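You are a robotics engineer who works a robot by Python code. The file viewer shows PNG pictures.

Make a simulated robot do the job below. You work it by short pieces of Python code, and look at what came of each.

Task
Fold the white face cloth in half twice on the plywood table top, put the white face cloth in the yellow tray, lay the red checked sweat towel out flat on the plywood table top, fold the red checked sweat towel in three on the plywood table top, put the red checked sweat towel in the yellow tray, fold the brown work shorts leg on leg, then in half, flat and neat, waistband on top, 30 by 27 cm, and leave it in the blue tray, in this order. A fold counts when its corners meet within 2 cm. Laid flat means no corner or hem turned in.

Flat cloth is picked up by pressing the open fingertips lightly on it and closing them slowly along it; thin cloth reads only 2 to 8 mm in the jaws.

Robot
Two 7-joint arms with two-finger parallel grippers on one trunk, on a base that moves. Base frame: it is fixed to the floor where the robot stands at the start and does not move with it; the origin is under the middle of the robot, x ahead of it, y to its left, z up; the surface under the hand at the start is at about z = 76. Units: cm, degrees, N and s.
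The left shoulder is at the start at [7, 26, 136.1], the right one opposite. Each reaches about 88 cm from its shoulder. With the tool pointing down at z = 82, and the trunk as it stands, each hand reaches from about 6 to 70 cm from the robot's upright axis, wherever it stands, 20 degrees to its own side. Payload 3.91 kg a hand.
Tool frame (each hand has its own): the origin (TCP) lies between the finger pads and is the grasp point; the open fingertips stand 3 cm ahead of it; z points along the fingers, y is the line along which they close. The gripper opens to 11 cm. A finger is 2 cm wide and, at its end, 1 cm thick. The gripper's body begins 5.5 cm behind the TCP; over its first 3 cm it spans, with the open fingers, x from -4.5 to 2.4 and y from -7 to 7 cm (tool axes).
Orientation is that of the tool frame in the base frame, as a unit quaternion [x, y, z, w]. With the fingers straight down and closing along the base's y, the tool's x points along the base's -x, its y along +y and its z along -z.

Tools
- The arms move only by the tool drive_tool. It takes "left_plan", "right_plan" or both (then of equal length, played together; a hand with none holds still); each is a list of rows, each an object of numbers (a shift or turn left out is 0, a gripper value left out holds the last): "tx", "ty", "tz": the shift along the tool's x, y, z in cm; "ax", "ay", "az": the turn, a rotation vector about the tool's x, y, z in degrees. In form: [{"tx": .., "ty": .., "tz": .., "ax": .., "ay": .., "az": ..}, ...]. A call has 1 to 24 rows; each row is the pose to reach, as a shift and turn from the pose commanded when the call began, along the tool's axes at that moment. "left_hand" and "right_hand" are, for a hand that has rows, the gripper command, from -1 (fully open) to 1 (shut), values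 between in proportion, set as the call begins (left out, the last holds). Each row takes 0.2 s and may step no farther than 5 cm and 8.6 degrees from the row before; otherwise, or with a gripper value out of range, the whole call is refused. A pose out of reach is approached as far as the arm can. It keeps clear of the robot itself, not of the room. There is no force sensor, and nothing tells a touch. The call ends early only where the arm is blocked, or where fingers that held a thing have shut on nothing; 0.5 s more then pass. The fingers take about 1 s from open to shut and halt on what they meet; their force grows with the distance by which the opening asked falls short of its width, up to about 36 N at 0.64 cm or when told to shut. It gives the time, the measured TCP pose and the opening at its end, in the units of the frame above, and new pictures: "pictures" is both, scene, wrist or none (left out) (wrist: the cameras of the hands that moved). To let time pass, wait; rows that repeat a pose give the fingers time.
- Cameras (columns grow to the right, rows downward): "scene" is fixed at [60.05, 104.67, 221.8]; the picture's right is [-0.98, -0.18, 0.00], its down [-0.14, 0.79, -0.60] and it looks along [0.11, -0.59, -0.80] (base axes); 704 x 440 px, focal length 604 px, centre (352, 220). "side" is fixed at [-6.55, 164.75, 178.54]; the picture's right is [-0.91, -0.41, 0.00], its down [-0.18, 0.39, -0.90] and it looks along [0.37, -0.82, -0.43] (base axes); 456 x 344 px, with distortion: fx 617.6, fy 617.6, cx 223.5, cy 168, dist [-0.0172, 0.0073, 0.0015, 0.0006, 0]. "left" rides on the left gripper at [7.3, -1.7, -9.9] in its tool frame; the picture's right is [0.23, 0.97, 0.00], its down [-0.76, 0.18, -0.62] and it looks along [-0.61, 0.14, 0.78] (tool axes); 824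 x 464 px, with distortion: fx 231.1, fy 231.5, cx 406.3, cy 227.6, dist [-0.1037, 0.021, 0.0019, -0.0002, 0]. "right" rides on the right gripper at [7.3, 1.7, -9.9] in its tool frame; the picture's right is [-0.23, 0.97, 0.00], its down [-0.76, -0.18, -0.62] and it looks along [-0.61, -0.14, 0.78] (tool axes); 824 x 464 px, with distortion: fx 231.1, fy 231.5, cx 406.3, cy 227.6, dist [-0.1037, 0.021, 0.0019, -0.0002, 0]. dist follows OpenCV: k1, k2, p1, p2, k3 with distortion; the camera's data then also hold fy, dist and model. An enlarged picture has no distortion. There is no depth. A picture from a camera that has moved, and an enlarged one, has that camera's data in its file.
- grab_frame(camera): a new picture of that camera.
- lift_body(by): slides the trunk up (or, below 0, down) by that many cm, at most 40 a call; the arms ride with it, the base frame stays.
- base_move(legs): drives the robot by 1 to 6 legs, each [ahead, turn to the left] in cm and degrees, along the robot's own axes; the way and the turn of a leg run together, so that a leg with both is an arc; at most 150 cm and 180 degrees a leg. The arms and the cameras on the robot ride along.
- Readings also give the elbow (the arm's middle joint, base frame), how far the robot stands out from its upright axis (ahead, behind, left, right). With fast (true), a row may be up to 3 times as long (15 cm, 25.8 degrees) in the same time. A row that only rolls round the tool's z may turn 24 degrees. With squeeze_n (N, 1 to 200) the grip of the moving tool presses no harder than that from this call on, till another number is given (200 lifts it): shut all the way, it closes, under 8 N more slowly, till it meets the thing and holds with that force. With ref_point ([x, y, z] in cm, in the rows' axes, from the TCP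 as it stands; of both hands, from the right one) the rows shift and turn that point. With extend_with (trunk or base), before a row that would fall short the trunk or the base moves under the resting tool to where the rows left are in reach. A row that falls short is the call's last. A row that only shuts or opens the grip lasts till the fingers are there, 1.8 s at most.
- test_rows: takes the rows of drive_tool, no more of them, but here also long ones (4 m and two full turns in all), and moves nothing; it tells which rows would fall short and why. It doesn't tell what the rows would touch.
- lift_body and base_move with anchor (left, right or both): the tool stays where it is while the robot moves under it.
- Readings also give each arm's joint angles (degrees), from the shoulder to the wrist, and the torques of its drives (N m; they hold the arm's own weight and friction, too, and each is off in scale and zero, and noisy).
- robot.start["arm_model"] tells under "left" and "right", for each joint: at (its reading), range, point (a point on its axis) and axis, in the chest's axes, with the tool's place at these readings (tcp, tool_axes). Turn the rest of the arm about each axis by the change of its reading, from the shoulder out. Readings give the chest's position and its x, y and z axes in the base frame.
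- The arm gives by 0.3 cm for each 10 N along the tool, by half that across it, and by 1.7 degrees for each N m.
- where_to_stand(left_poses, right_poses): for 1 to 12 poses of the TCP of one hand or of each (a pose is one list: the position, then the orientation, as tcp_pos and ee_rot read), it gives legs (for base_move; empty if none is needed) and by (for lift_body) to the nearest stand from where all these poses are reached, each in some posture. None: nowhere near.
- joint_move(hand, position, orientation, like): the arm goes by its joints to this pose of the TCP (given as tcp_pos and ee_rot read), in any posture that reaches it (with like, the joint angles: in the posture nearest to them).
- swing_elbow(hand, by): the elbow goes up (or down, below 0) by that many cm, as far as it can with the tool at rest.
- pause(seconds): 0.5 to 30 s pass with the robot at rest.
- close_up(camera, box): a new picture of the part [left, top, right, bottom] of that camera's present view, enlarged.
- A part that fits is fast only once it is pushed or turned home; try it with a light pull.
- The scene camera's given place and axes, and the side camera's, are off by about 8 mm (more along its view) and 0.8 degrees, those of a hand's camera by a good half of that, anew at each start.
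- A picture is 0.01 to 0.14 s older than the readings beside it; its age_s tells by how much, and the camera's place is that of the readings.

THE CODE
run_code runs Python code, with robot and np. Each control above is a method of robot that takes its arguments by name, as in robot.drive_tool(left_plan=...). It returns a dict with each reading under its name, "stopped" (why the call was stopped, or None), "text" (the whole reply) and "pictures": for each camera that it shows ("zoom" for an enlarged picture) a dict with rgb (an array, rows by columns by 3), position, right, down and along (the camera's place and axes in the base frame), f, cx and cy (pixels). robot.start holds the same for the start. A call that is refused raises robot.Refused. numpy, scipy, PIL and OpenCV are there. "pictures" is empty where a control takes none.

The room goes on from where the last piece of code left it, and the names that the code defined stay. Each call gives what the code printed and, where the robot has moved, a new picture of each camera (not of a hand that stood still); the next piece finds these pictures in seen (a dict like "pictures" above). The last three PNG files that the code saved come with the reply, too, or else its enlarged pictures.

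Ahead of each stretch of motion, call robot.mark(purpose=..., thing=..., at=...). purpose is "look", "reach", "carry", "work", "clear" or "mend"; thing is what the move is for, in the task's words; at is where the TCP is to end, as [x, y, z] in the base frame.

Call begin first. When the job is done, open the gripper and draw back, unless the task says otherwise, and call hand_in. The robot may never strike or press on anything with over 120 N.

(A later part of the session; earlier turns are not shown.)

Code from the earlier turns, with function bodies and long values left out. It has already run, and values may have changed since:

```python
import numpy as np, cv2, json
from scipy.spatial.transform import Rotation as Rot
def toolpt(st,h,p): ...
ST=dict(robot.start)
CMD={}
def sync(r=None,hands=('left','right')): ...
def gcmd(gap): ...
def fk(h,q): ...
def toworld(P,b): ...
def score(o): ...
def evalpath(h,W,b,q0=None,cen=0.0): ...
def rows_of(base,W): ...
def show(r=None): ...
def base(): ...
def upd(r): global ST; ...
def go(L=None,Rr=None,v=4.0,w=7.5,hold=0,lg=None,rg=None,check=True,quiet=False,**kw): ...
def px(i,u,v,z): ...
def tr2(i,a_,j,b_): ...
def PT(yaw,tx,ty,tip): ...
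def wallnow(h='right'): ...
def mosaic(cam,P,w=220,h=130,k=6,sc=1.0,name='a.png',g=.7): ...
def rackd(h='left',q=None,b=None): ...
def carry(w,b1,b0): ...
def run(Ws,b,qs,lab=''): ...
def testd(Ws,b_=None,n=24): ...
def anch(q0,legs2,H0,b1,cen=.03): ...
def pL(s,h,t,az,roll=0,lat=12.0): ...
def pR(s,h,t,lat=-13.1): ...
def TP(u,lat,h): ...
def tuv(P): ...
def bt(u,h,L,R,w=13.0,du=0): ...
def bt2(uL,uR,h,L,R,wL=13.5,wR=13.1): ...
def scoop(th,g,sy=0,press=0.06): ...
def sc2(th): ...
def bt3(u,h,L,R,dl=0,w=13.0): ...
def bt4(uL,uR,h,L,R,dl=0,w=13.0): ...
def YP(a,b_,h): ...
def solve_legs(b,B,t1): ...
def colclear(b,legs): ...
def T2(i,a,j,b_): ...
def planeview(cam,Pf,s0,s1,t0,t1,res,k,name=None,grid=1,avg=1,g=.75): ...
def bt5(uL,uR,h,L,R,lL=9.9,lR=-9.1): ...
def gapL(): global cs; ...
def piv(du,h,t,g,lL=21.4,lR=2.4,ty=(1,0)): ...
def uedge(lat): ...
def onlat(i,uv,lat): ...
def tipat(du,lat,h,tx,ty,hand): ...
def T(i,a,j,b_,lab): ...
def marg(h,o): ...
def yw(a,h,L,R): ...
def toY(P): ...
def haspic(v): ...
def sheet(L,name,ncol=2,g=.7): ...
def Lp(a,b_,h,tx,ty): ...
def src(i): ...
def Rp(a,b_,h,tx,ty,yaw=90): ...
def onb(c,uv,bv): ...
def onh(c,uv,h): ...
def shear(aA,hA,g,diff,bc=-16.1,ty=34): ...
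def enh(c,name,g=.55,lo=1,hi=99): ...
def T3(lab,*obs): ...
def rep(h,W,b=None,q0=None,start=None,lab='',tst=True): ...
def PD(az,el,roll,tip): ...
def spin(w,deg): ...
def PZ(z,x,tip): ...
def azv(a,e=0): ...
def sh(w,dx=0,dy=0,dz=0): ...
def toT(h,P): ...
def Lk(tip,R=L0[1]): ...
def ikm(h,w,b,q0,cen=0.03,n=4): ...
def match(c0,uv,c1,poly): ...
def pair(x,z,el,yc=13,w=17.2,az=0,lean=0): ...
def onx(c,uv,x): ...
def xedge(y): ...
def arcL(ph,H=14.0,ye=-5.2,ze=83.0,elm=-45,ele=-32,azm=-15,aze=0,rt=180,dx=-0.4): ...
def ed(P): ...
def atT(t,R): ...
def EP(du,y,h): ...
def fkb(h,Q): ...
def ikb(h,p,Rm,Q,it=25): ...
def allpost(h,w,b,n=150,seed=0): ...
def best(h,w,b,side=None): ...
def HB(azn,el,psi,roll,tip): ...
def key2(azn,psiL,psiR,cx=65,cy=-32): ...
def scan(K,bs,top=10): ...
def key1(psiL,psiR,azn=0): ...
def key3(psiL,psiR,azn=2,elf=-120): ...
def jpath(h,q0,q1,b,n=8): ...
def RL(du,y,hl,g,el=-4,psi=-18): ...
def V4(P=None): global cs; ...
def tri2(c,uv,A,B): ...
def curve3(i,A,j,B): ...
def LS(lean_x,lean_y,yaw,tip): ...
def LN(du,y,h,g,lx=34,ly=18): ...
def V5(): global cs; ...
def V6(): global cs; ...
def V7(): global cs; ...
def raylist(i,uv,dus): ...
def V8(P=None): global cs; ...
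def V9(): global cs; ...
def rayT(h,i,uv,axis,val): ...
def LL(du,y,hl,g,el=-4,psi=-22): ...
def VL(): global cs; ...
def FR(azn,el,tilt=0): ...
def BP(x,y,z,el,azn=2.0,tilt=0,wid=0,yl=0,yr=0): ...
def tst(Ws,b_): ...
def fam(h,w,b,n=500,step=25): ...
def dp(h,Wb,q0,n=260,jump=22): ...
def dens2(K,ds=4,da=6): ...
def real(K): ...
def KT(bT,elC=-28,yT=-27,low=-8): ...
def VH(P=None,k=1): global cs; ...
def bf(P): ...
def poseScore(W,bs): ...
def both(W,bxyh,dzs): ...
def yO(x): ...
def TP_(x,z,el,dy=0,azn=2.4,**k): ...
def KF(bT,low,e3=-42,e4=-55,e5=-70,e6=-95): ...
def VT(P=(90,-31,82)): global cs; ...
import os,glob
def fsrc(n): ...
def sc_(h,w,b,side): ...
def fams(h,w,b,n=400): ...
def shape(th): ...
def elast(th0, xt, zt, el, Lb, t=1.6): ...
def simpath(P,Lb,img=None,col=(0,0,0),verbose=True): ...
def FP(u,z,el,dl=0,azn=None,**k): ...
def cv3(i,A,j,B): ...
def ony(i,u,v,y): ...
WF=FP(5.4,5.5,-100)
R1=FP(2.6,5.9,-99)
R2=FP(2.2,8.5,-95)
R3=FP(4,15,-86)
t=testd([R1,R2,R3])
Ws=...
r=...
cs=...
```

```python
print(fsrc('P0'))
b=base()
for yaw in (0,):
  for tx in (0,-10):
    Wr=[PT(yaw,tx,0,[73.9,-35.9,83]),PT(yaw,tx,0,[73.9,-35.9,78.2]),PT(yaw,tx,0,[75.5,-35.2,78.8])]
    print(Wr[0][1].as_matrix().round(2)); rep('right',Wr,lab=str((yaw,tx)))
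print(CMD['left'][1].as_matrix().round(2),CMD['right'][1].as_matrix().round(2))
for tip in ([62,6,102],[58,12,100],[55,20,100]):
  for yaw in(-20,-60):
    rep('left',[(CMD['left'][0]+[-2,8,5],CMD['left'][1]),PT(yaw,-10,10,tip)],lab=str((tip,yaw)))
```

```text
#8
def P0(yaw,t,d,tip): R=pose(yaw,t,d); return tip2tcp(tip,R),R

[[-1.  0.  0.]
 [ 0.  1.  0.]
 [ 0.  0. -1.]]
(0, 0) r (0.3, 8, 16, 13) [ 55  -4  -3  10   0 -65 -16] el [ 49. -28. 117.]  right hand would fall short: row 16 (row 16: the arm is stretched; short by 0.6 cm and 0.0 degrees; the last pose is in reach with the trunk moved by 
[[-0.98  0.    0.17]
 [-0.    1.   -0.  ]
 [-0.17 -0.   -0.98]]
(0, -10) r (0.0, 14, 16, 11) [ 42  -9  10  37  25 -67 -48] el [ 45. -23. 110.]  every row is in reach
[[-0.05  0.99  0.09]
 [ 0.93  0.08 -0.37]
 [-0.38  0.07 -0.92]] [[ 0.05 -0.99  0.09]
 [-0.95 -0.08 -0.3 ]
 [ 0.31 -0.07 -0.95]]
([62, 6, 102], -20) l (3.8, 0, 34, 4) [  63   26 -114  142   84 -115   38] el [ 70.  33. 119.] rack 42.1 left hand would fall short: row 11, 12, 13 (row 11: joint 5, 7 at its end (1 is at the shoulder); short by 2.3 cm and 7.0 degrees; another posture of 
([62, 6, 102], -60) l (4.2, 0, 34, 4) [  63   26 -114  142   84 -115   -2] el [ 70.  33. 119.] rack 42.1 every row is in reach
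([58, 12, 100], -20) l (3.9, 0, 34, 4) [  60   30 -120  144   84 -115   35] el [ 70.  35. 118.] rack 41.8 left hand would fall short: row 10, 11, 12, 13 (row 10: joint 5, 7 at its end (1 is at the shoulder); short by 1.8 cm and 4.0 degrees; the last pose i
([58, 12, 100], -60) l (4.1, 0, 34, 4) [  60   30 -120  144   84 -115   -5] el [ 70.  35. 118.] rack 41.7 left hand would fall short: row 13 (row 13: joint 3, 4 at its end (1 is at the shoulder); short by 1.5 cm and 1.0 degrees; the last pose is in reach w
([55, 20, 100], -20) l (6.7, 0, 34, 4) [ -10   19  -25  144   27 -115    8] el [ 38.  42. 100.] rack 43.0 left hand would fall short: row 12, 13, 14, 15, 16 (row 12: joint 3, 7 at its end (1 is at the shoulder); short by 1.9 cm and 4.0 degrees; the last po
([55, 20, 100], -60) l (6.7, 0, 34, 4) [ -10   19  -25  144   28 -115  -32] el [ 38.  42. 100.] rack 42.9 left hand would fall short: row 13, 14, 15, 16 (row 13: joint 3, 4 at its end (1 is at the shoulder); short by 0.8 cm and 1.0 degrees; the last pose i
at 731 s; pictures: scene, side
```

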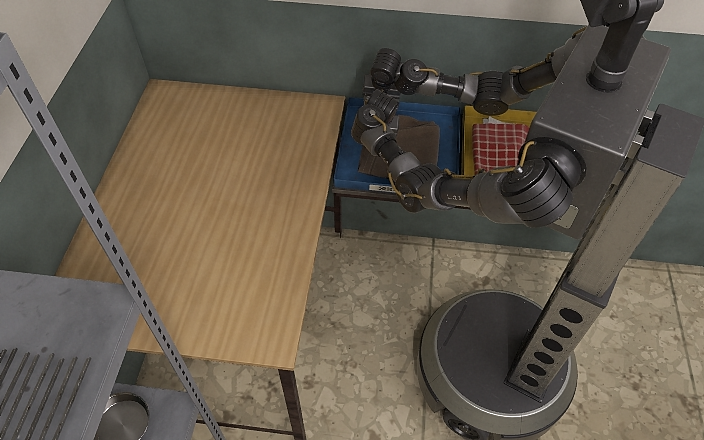

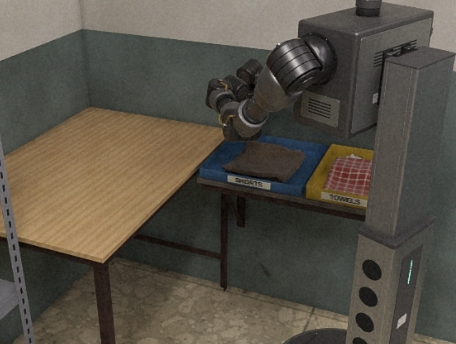

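```python
CAMS={'side':np.array([-6.55,164.75,178.54]),'scene':np.array([60.05,104.67,221.8])}
TG=np.array([[76,-36,79],[76,-18,79],[53,-18,79],[53,-43,79],[78,-45,79.]])
def occl(h,q,b):
    p,R,A,P=fk(h,q); ch=[P[1],P[2],P[3],P[4],P[5],P[6],p]
    pts=toworld(np.array([a+(c-a)*t for a,c in zip(ch[:-1],ch[1:]) for t in np.linspace(0,1,5)]),b); out=[]
    for C in CAMS.values():
        d=(TG-C)/np.linalg.norm(TG-C,axis=1)[:,None]
        out.append(np.linalg.norm(np.cross((pts-C)[None],d[:,None]),axis=2).min(1).round())
    return out
R0=CMD['left'][1]
for tip in ([84,0,98],[88,10,98],[84,18,98],[78,26,98],[70,35,100]):
  for pit,yw in((15,0),(30,10),(30,40)):
    R_=Rot.from_euler('z',yw,degrees=True)*Rot.from_euler('y',-pit,degrees=True)*R0
    w=atT(np.array(tip,float),R_)
    o=evalpath('left',[CMD['left'],w],b,q0=ST['left_joint angles'],cen=0.03)
    print(tip,pit,yw,score(o),o[-1]['q'].round().astype(int),o[-1]['el'].round(),'rack %.0f'%min(rackd('left',x['q'],b) for x in o),occl('left',o[-1]['q'],b))
```

```text
[84, 0, 98] 15 0 (0.0, 0, 34, 7) [ 31 -21  28  94 -65 -99 -28] [ 52.  12. 106.] rack 51 [array([ 5., 11., 14., 13.,  3.]), array([ 7.,  3.,  5., 18., 10.])]
[84, 0, 98] 30 10 (0.0, 10, 34, 10) [ 29  12 -24 102 -56 -81  22] [ 58.  29. 105.] rack 52 [array([ 4.,  3., 17., 16.,  3.]), array([ 5.,  1., 13., 18., 10.])]
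[84, 0, 98] 30 40 (0.0, 10, 34, 10) [  36    9  -39   95  -43 -101   45] [ 61.  26. 107.] rack 54 [array([ 6.,  6., 19., 17.,  5.]), array([ 1.,  4., 10., 15.,  6.])]
[88, 10, 98] 15 0 (0.0, 0, 34, 7) [  35  -19   44   97  -49 -102  -58] [ 54.  13. 107.] rack 44 [array([ 4., 10., 16., 15.,  1.]), array([15.,  7.,  5., 17., 18.])]
[88, 10, 98] 30 10 (0.0, 4, 34, 9) [ 21   5   7 104 -61 -79  -5] [ 53.  28. 102.] rack 45 [array([ 3.,  3., 13., 13.,  1.]), array([13.,  4., 15., 22., 17.])]
[88, 10, 98] 30 40 (0.0, 10, 34, 9) [ 29  18 -25 101 -44 -95  35] [ 59.  33. 105.] rack 50 [array([ 4.,  4., 17., 16.,  4.]), array([ 7.,  2., 13., 21., 11.])]
[84, 18, 98] 15 0 (0.0, 0, 34, 4) [  27  -17   40  111   -9 -109  -96] [ 51.  15. 104.] rack 40 [array([ 2.,  8., 11., 12.,  3.]), array([18., 10.,  9., 20., 22.])]
[84, 18, 98] 30 10 (0.0, 0, 34, 4) [ 19 -23  43 118 -32 -88 -76] [ 45.  13. 103.] rack 43 [array([1., 7., 7., 7., 3.]), array([18.,  9., 10., 22., 22.])]
[84, 18, 98] 30 40 (0.0, 10, 34, 7) [ 15  19 -10 116 -41 -96  21] [ 52.  37. 102.] rack 46 [array([ 1.,  2., 12., 13.,  3.]), array([13.,  4., 15., 21., 17.])]
[78, 26, 98] 15 0 (1.1, 0, 34, 4) [  23  -17   49  123    0 -115 -115] [ 49.  16. 103.] rack 40 [array([ 1.,  6.,  9., 11.,  4.]), array([23., 15., 11., 21., 27.])]
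[78, 26, 98] 30 10 (0.0, 0, 34, 4) [  14  -21   39  130   27  -98 -131] [ 43.  15. 102.] rack 43 [array([1., 7., 4., 6., 3.]), array([23., 15., 11., 22., 27.])]
[78, 26, 98] 30 40 (0.0, 7, 34, 5) [ -2  15   7 131 -34 -93   0] [42. 39. 99.] rack 45 [array([7., 2., 6., 8., 7.]), array([19., 12., 12., 22., 24.])]
[70, 35, 100] 15 0 (3.9, 0, 34, 4) [ -10   33   -4  141   84 -115 -121] [ 42.  50. 104.] rack 45 [array([5., 2., 7., 9., 5.]), array([28., 21., 17., 22., 32.])]
[70, 35, 100] 30 10 (0.0, 0, 34, 4) [  -5    4   26  142   66 -115 -142] [38. 34. 98.] rack 46 [array([5., 2., 2., 6., 7.]), array([29., 23., 17., 22., 33.])]
[70, 35, 100] 30 40 (0.7, 0, 34, 4) [ -2 -20  41 144   4 -90 -84] [ 34.  19. 100.] rack 47 [array([2., 6., 2., 2., 4.]), array([27., 21., 15., 22., 31.])]
at 731 s; pictures: none, as the robot has not moved
```

```python
PG=PT(3,-8,0,[73.9,-35.9,81.6])
Wr=[PT(3,-8,0,[73.7,-35.8,84.5]),PG]
rep('right',Wr)
robot.mark(purpose='reach',thing='brown work shorts',at=[float(x) for x in PG[0]])
go(None,Wr,v=[3,1.5],w=8,rg=3.2)
print(wallnow())
def VC(P=(75,-35.5,79)):
    global cs
    P=np.array(P,float)
    cs=[mosaic('side',P,w=44,h=36,k=6,sc=2.8,name=None),mosaic('left',P,w=110,h=90,k=6,sc=1.12,name=None),mosaic('right',P,w=200,h=164,k=4,sc=.92,name=None),mosaic('scene',P,w=44,h=36,k=6,sc=2.8,name=None)]
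    for c in cs: c['rgb']=enh(c,None,g=.6)
    sheet(cs,'a.png',g=.8)
VC()
```

```text
r (0.0, 14, 16, 11) [ 39  -8   5  48  32 -77 -55] el [ 44. -23. 109.]  every row is in reach
l tip [ 72.37 -21.42  91.56] err [ 0.02 -0.07 -0.05] [ 0.1  0.3 -0.1] gap 6.95 q [ 41 -14 -23  59 -62 -72  26] el [57.4, 11.3, 110.3]
r tip [ 73.89 -35.8   81.55] err [-0.    0.1  -0.05] [ 0.1  0.1 -0.2] gap 3.21 q [ 41 -10   7  46  38 -75 -61] el [44.8, -22.4, 109.5]
t 734.0 base (20.8, 8.5, -21.1, -0.3) stopped None
16.3
at 734 s; pictures: scene, right, side, a.png
```

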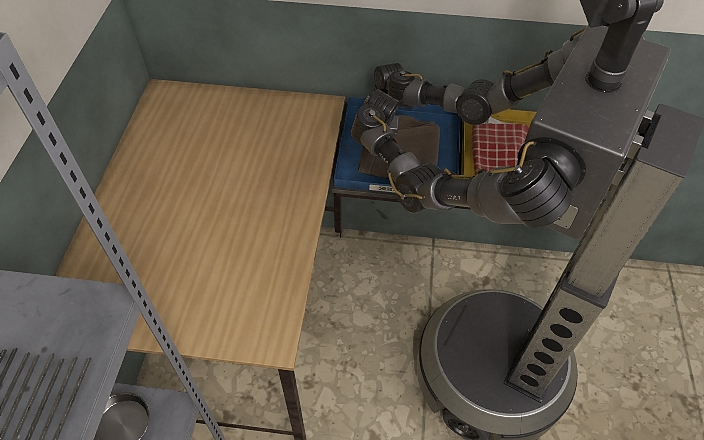

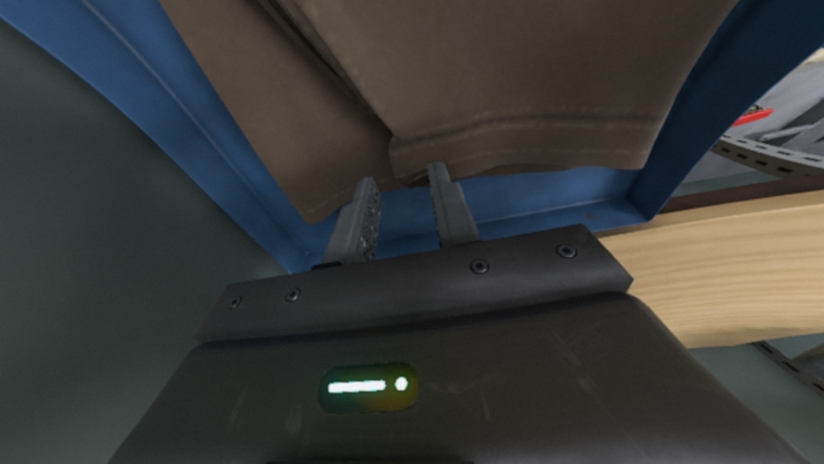

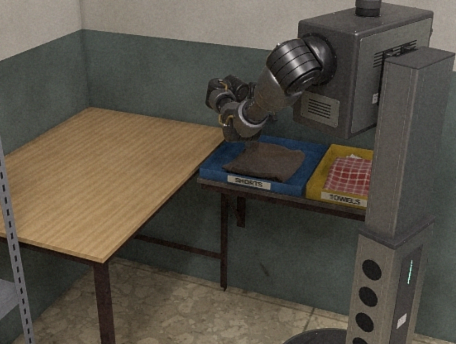

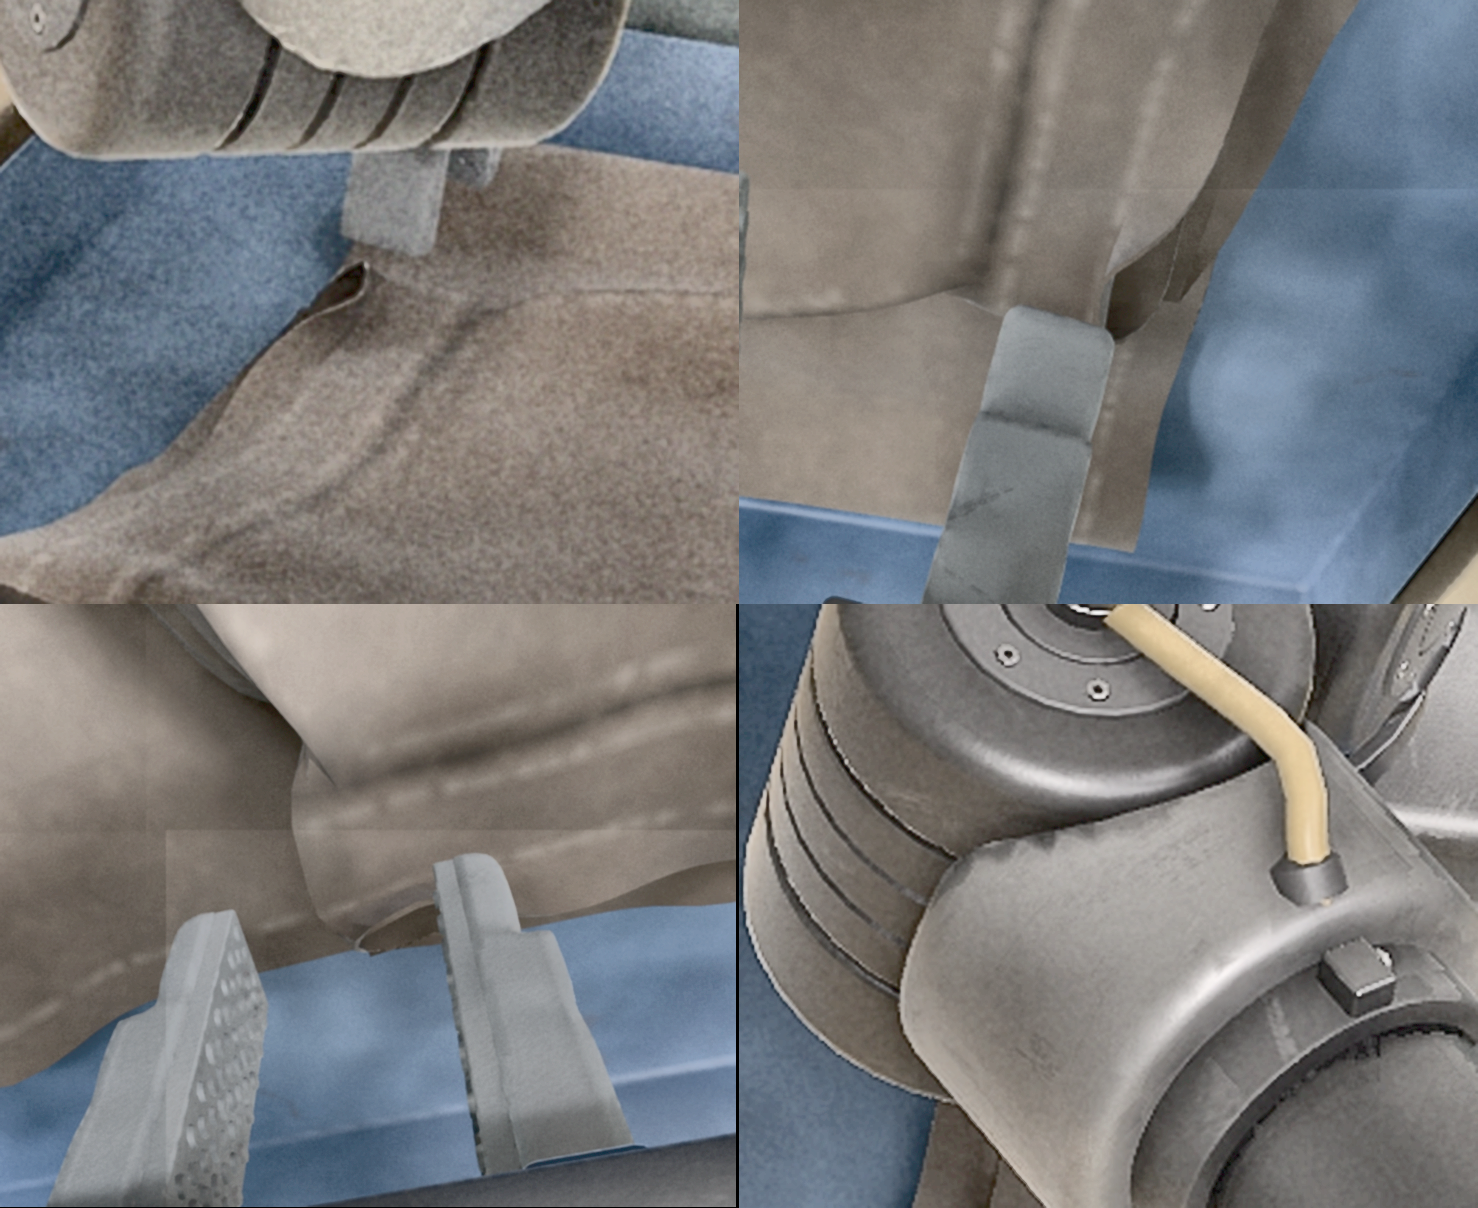

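```python
print('corner',tr2(2,(357,945),0,(365,263)))
print('neck',tr2(2,(303,742),1,(958,291)))
print('edge',[px(2,u,v,78.9).round(2) for u,v in[(293,810),(300,870),(318,920)]])
print('seam end',tr2(2,(338,783),1,(985,272)))
print('L corner?',px(2,372,953,78.3).round(2),px(1,1172,302,78.3).round(2))
print('finger check',tr2(2,(437,862),1,(1012,310)), toolpt(ST,'right',[1,1.6,3]).round(2),toolpt(ST,'right',[1,2.6,3]).round(2))
print('band stitch',tr2(2,(690,718),1,(1060,30)))
```

```text
corner (array([ 75.28, -35.81,  79.82]), 0.02)
neck (array([ 71.77, -36.09,  78.94]), 0.18)
edge [array([ 72.77, -36.5 ,  78.9 ]), array([ 74.01, -36.65,  78.9 ]), array([ 75.2 , -36.56,  78.9 ])]
seam end (array([ 72.41, -35.58,  78.86]), 0.04)
L corner? [ 76.69 -35.67  78.3 ] [ 76.49 -35.89  78.3 ]
finger check (array([ 72.9 , -34.06,  81.02]), 0.13) [ 72.83 -34.25  81.4 ] [ 72.78 -33.25  81.4 ]
band stitch (array([ 72.57, -29.34,  78.53]), 0.08)
at 734 s; pictures: none, as the robot has not moved
```

```python
G1=PT(3,-8,0,[74.15,-35.85,78.65]); G2=PT(3,-8,0,[74.15,-35.45,78.7])
robot.mark(purpose='reach',thing='brown work shorts',at=[float(x) for x in G2[0]])
go(None,[G1],v=1.0,quiet=True)
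go(None,[G2],v=0.15,hold=3,rg=0,squeeze_n=7)
VC()
```

```text
l tip [ 72.37 -21.42  91.57] err [ 0.02 -0.07 -0.04] [ 0.1  0.3 -0.1] gap 6.95 q [ 41 -14 -23  59 -62 -72  26] el [57.4, 11.3, 110.3]
r tip [ 74.14 -35.38  78.62] err [-0.01  0.06 -0.08] [ 0.2 -0.  -0.2] gap 1.05 q [ 42 -10  11  38  32 -68 -58] el [45.4, -22.7, 110.1]
t 736.8 base (20.7, 8.5, -21.1, -0.3) stopped None
at 737 s; pictures: scene, right, side, a.png
```

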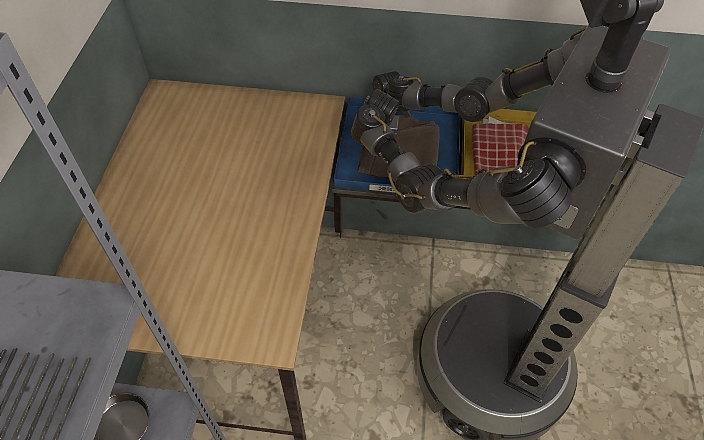

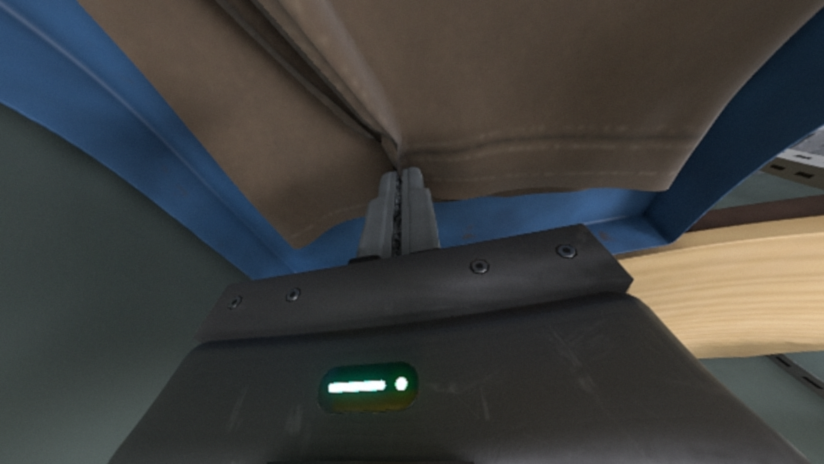

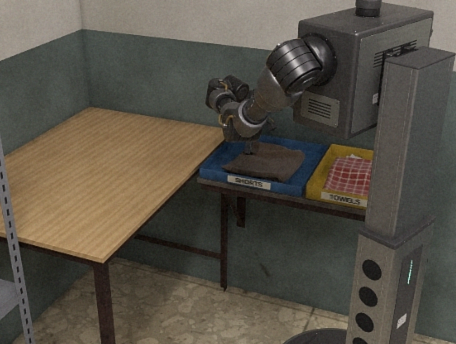

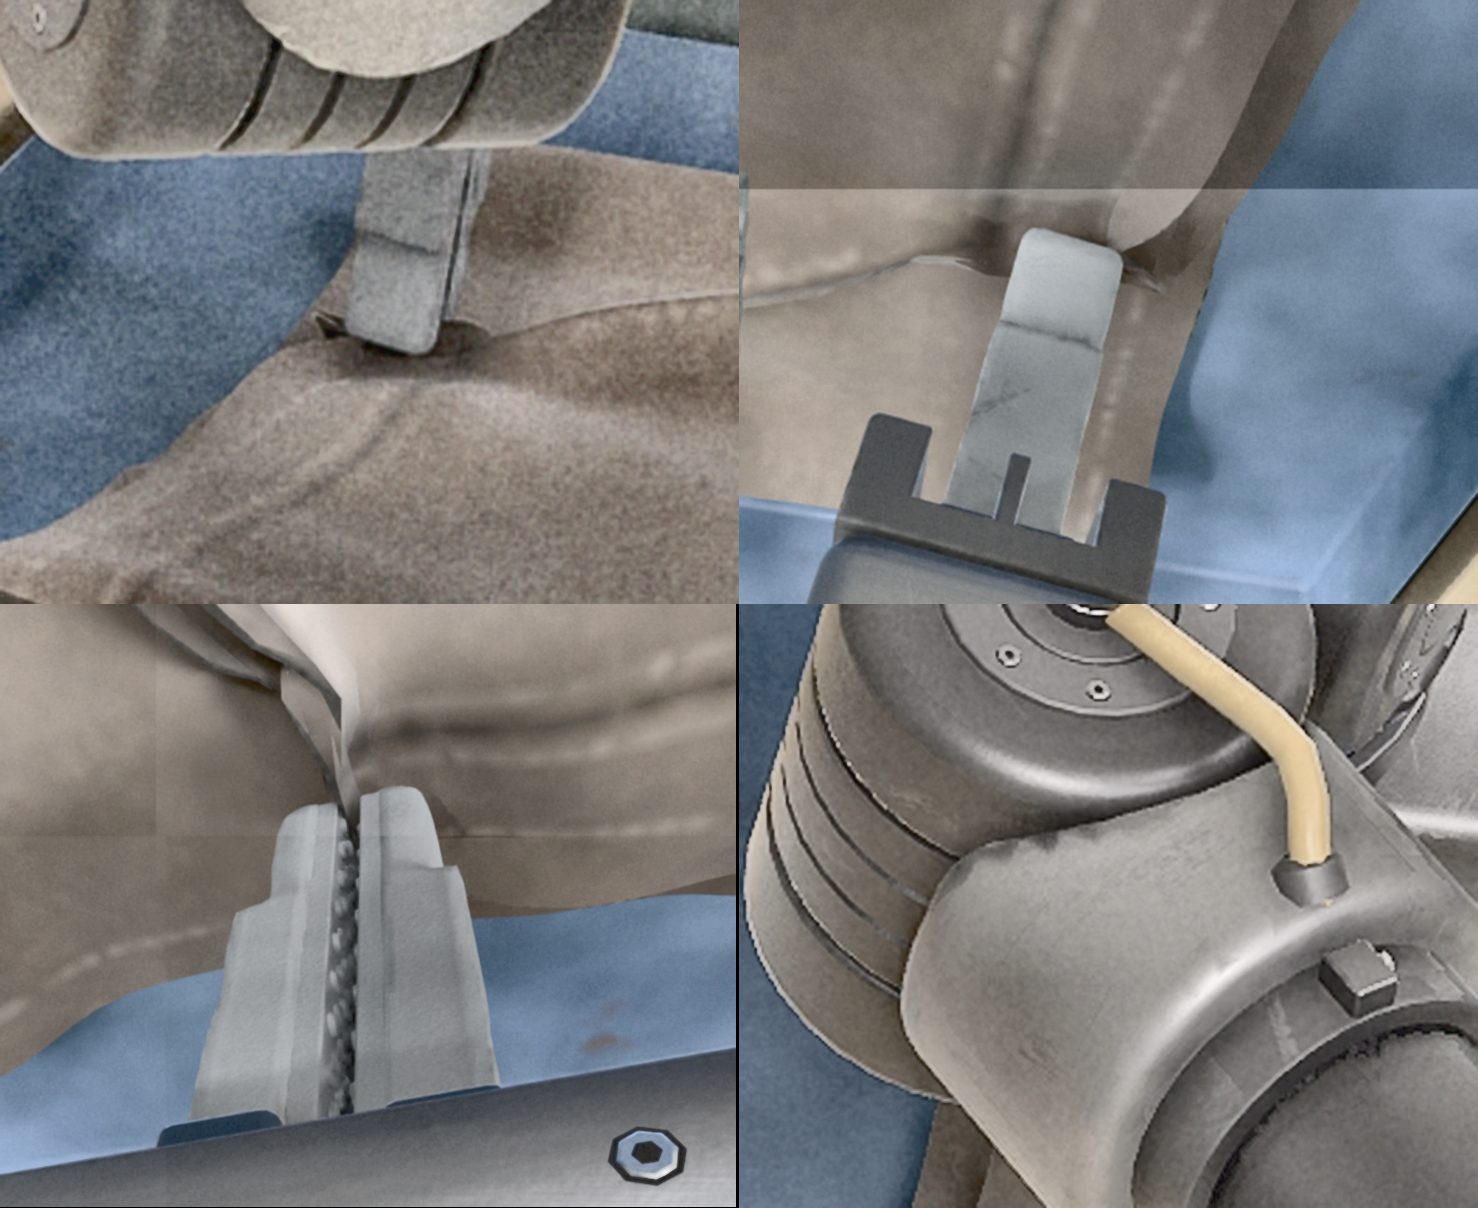

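```python
r=robot.grab_frame(camera='right'); print({k:r[k] for k in r if 'gap' in k or k=='time'})
print('tip of layer',tr2(0,(317,317),1,(1160,290)))
cs=[mosaic('side',np.array([75,-35.3,78.7]),w=22,h=18,k=6,sc=5.5,name=None),mosaic('left',np.array([75,-35.3,78.7]),w=50,h=41,k=6,sc=2.4,name=None),mosaic('right',np.array([72,-35.8,78.7]),w=90,h=74,k=6,sc=1.35,name=None),mosaic('right',np.array([62,-40,78.7]),w=300,h=240,k=3,sc=.8,name=None)]
for c in cs: c['rgb']=enh(c,None,g=.6)
sheet(cs,'b.png',g=.8); print([c['off'] for c in cs])
```

```text
{}
tip of layer (array([ 76.12, -35.26,  78.53]), 0.08)
[(0, 0), (729, 0), (0, 599), (729, 599)]
at 737 s; pictures: b.png
```

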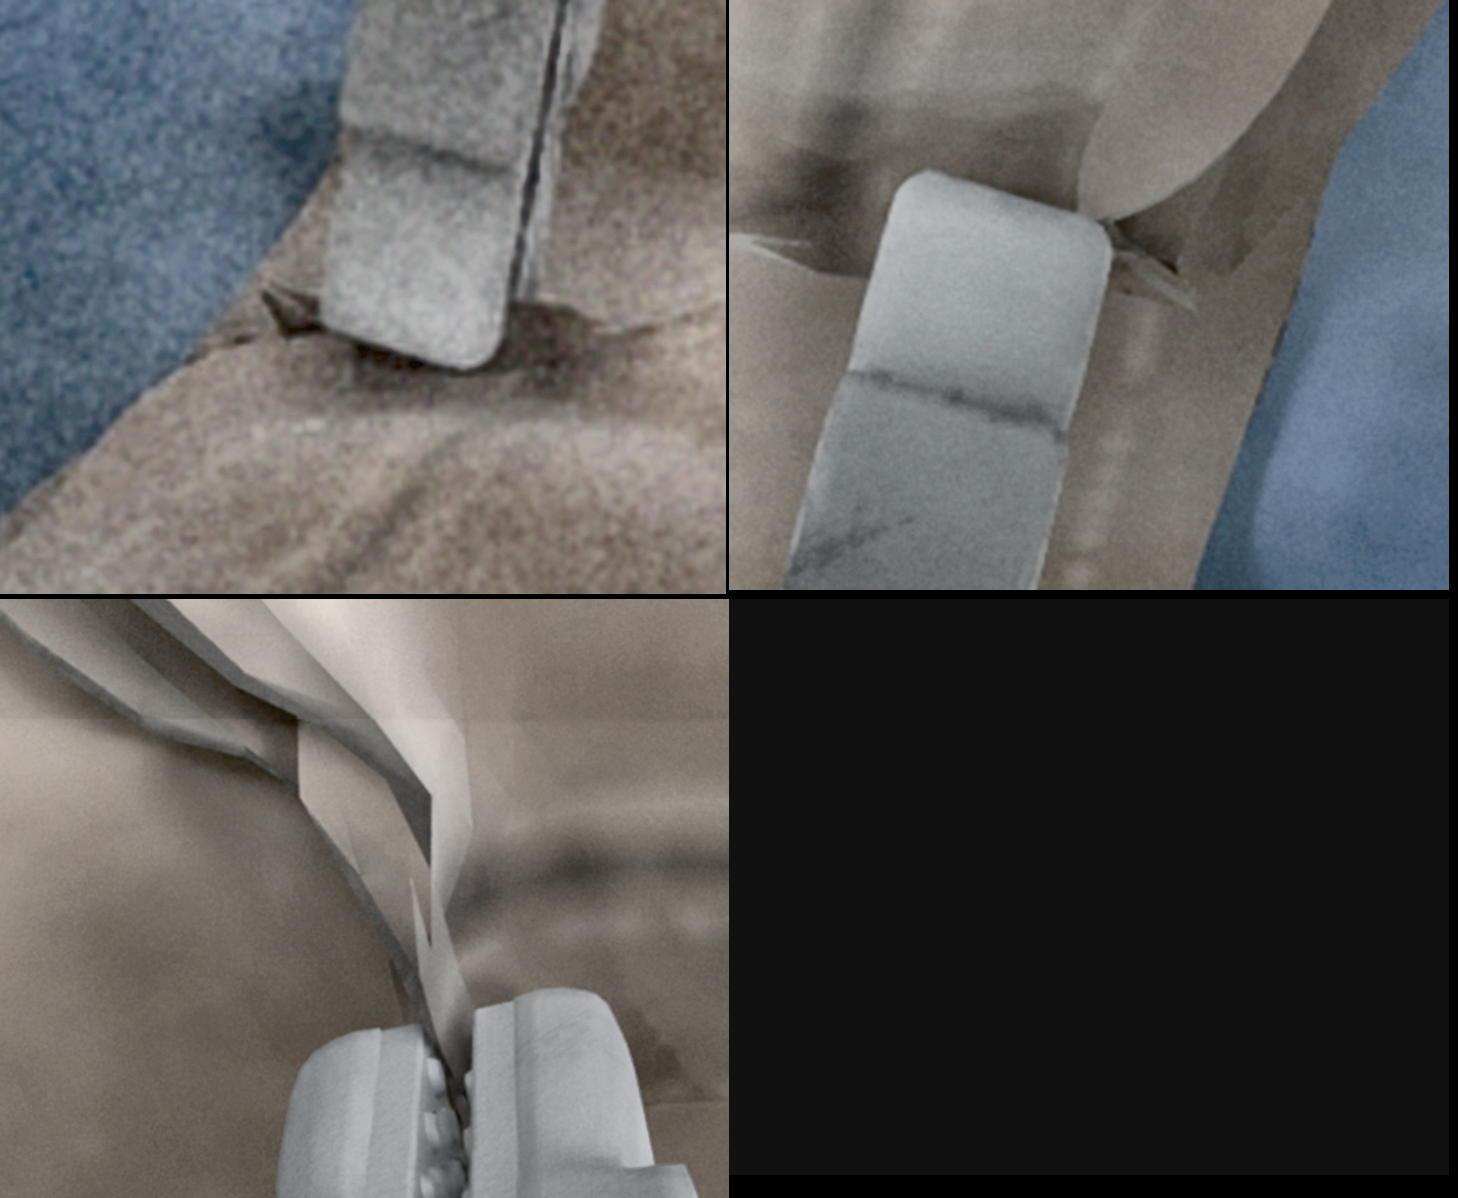

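```python
G3=PT(3,-8,0,[74.4,-35.5,79.15]); G4=PT(3,-8,0,[75.45,-35.55,79.15])
robot.mark(purpose='work',thing='brown work shorts',at=[float(x) for x in G4[0]])
go(None,[G3,G4],v=0.35)
VC((75.5,-35.5,79))
```

```text
l tip [ 72.37 -21.42  91.56] err [ 0.02 -0.07 -0.05] [ 0.1  0.3 -0.1] gap 6.95 q [ 41 -14 -23  59 -62 -72  26] el [57.4, 11.3, 110.3]
r tip [ 75.46 -35.56  79.11] err [ 0.01 -0.01 -0.04] [ 0.1 -0.  -0.2] gap 0.21 q [ 45  -9  12  32  30 -66 -55] el [46.7, -23.5, 111.7]
t 738.7 base (20.8, 8.5, -21.1, -0.3) stopped None
at 739 s; pictures: scene, right, side, a.png
```

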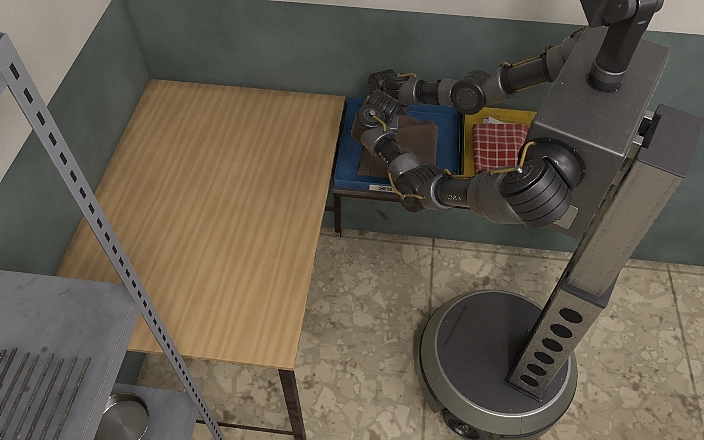

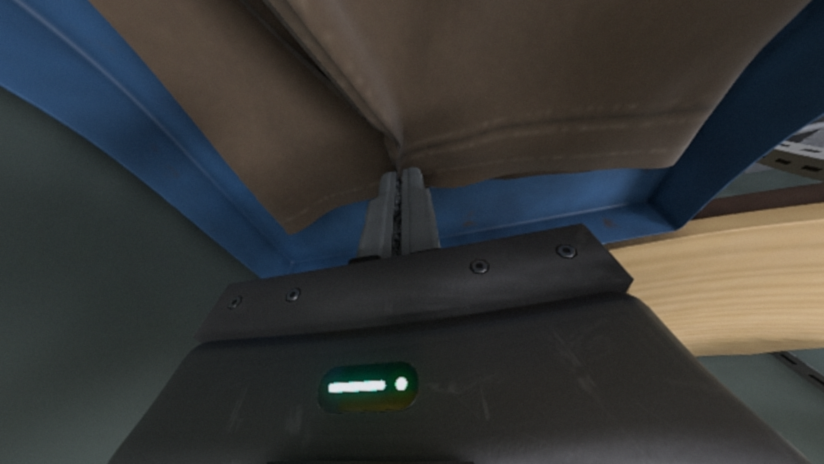

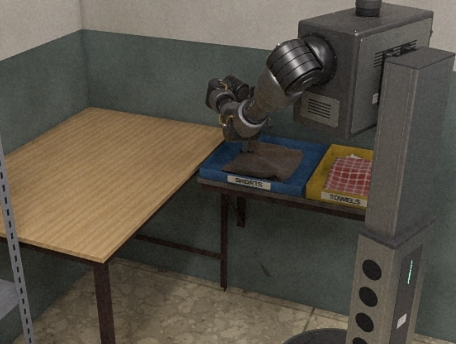

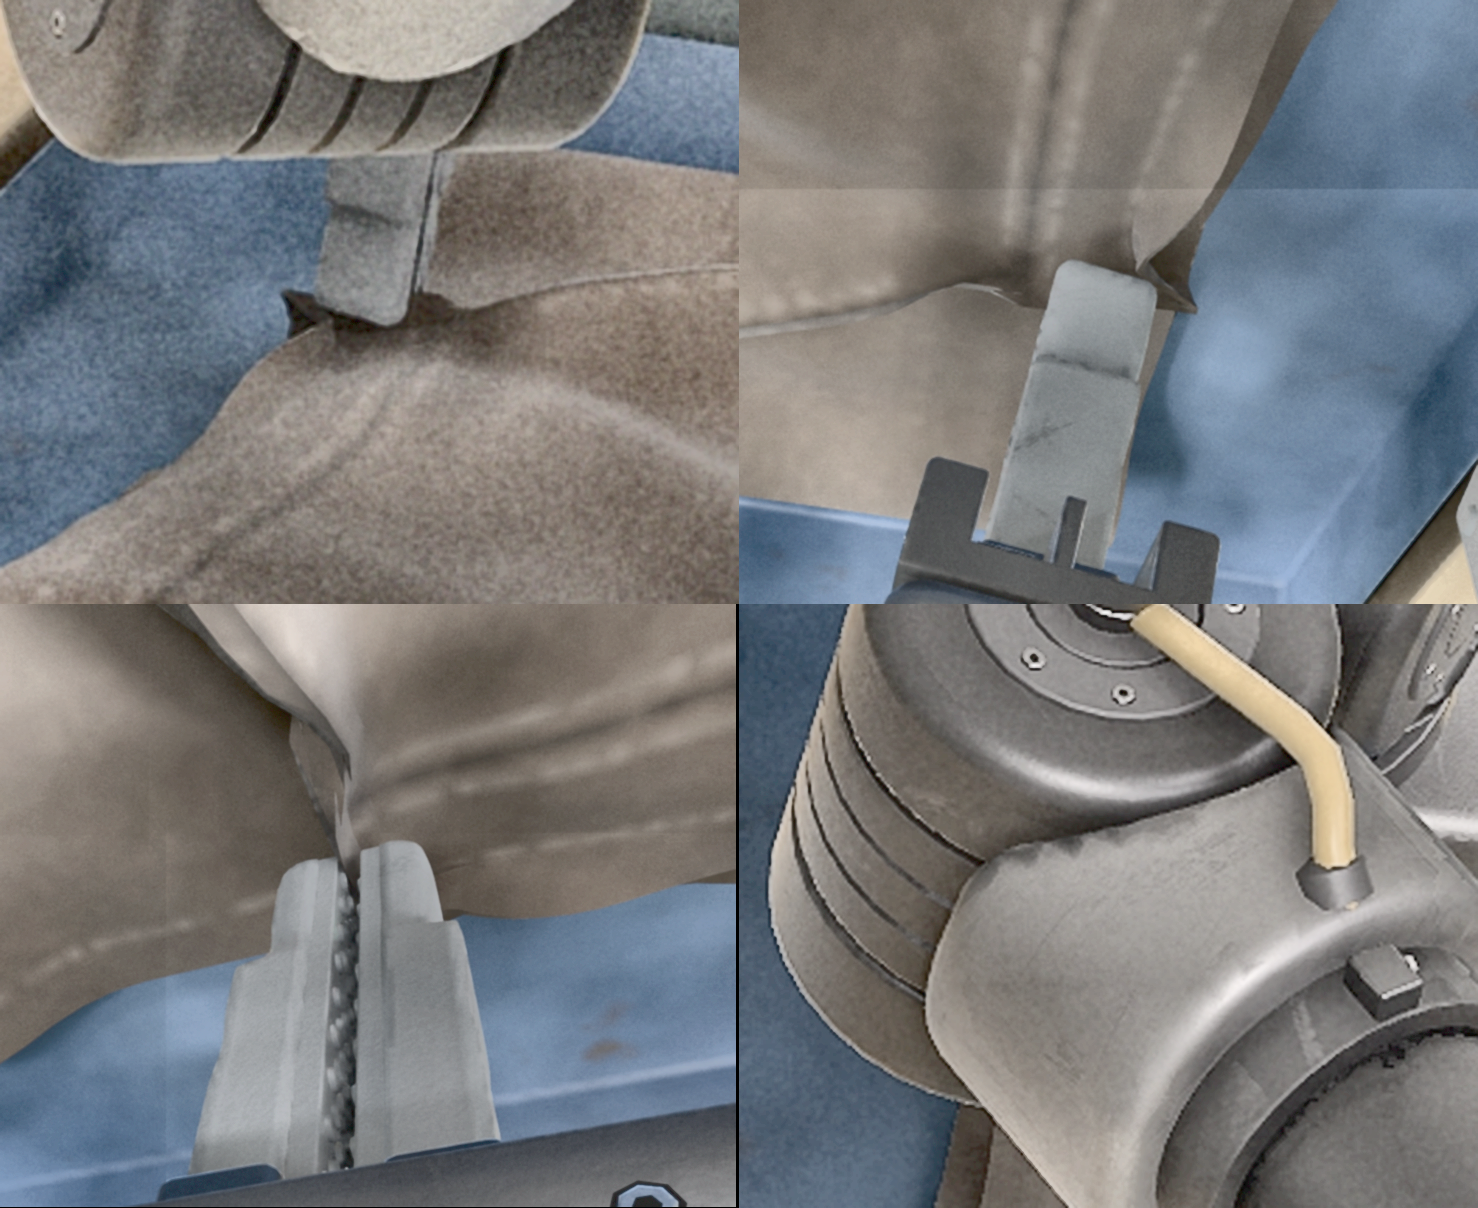

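```python
print('tip of layer',tr2(0,(285,292),1,(1195,311)))
print('hem',[px(1,u,v,77.25).round(2) for u,v in[(1172,320),(1145,400)]],[px(2,u,v,77.25).round(2) for u,v in[(250,957),(130,985)]])
print('low band',[px(1,u,v,78.1).round(2) for u,v in[(1335,0),(1265,120),(1200,235),(1190,280)]])
print('top band',[px(1,u,v,78.9).round(2) for u,v in[(1285,0),(1240,130),(1200,220)]])
VT((68,-31,79))
```

```text
tip of layer (array([ 77.33, -35.02,  79.11]), 0.07)
hem [array([ 77.56, -37.71,  77.25]), array([ 77.85, -40.89,  77.25])] [array([ 77.53, -38.3 ,  77.25]), array([ 77.74, -40.97,  77.25])]
low band [array([ 77.36, -27.53,  78.1 ]), array([ 77.17, -30.51,  78.1 ]), array([ 76.99, -33.89,  78.1 ]), array([ 77.23, -35.3 ,  78.1 ])]
top band [array([ 76.28, -27.18,  78.9 ]), array([ 76.54, -30.16,  78.9 ]), array([ 76.59, -32.64,  78.9 ])]
at 739 s; pictures: a.png
```

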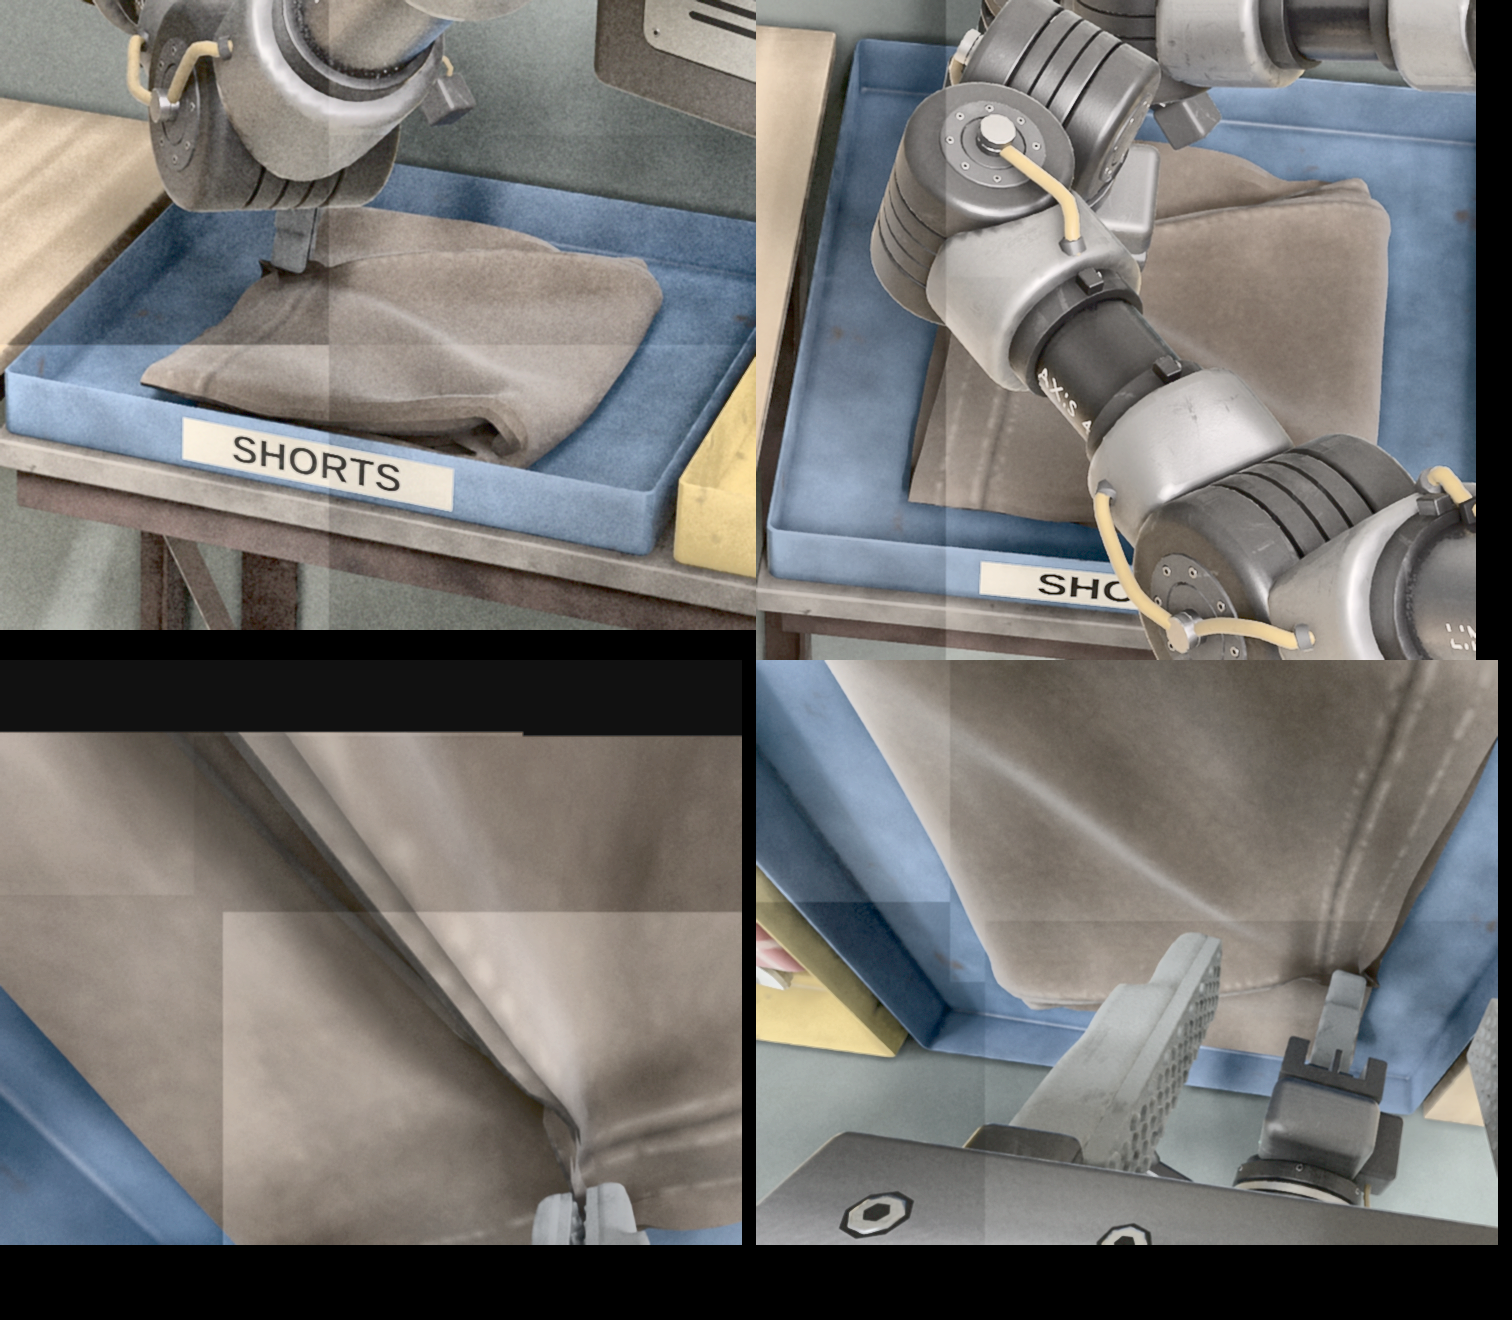

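```python
Ws=[PT(3,-8,0,p) for p in ([75.45,-35.7,79.15],[75.45,-36.5,79.25],[75.45,-37.3,79.4],[75.45,-37.5,79.9],[75.2,-37.5,81.5],[74.8,-37.5,83.5],[74.3,-37.5,85.5],[74,-37.5,87])]
robot.mark(purpose='clear',thing='brown work shorts',at=[float(x) for x in Ws[-1][0]])
r=upd(robot.drive_tool(right_plan=rows_of(CMD['right'],Ws),right_hand=gcmd(3.2),squeeze_n=200))
if r['stopped']: sync()
else: CMD['right']=Ws[-1]
show()
VC((75.5,-35.5,79)); os.replace('a.png','b.png'); csC=cs
VT((68,-31,79))
```

```text
l tip [ 72.36 -21.43  91.58] err [ 0.01 -0.08 -0.03] [ 0.1  0.3 -0.1] gap 6.95 q [ 41 -14 -23  59 -62 -72  26] el [57.4, 11.3, 110.4]
r tip [ 74.05 -37.44  86.98] err [ 0.04  0.06 -0.02] [ 0.1 -0.1 -0.2] gap 3.21 q [ 42  -7   0  53  45 -86 -65] el [44.9, -23.9, 109.9]
t 740.7 base (20.7, 8.5, -21.1, -0.2) stopped None
at 741 s; pictures: scene, right, side, b.png, a.png
```

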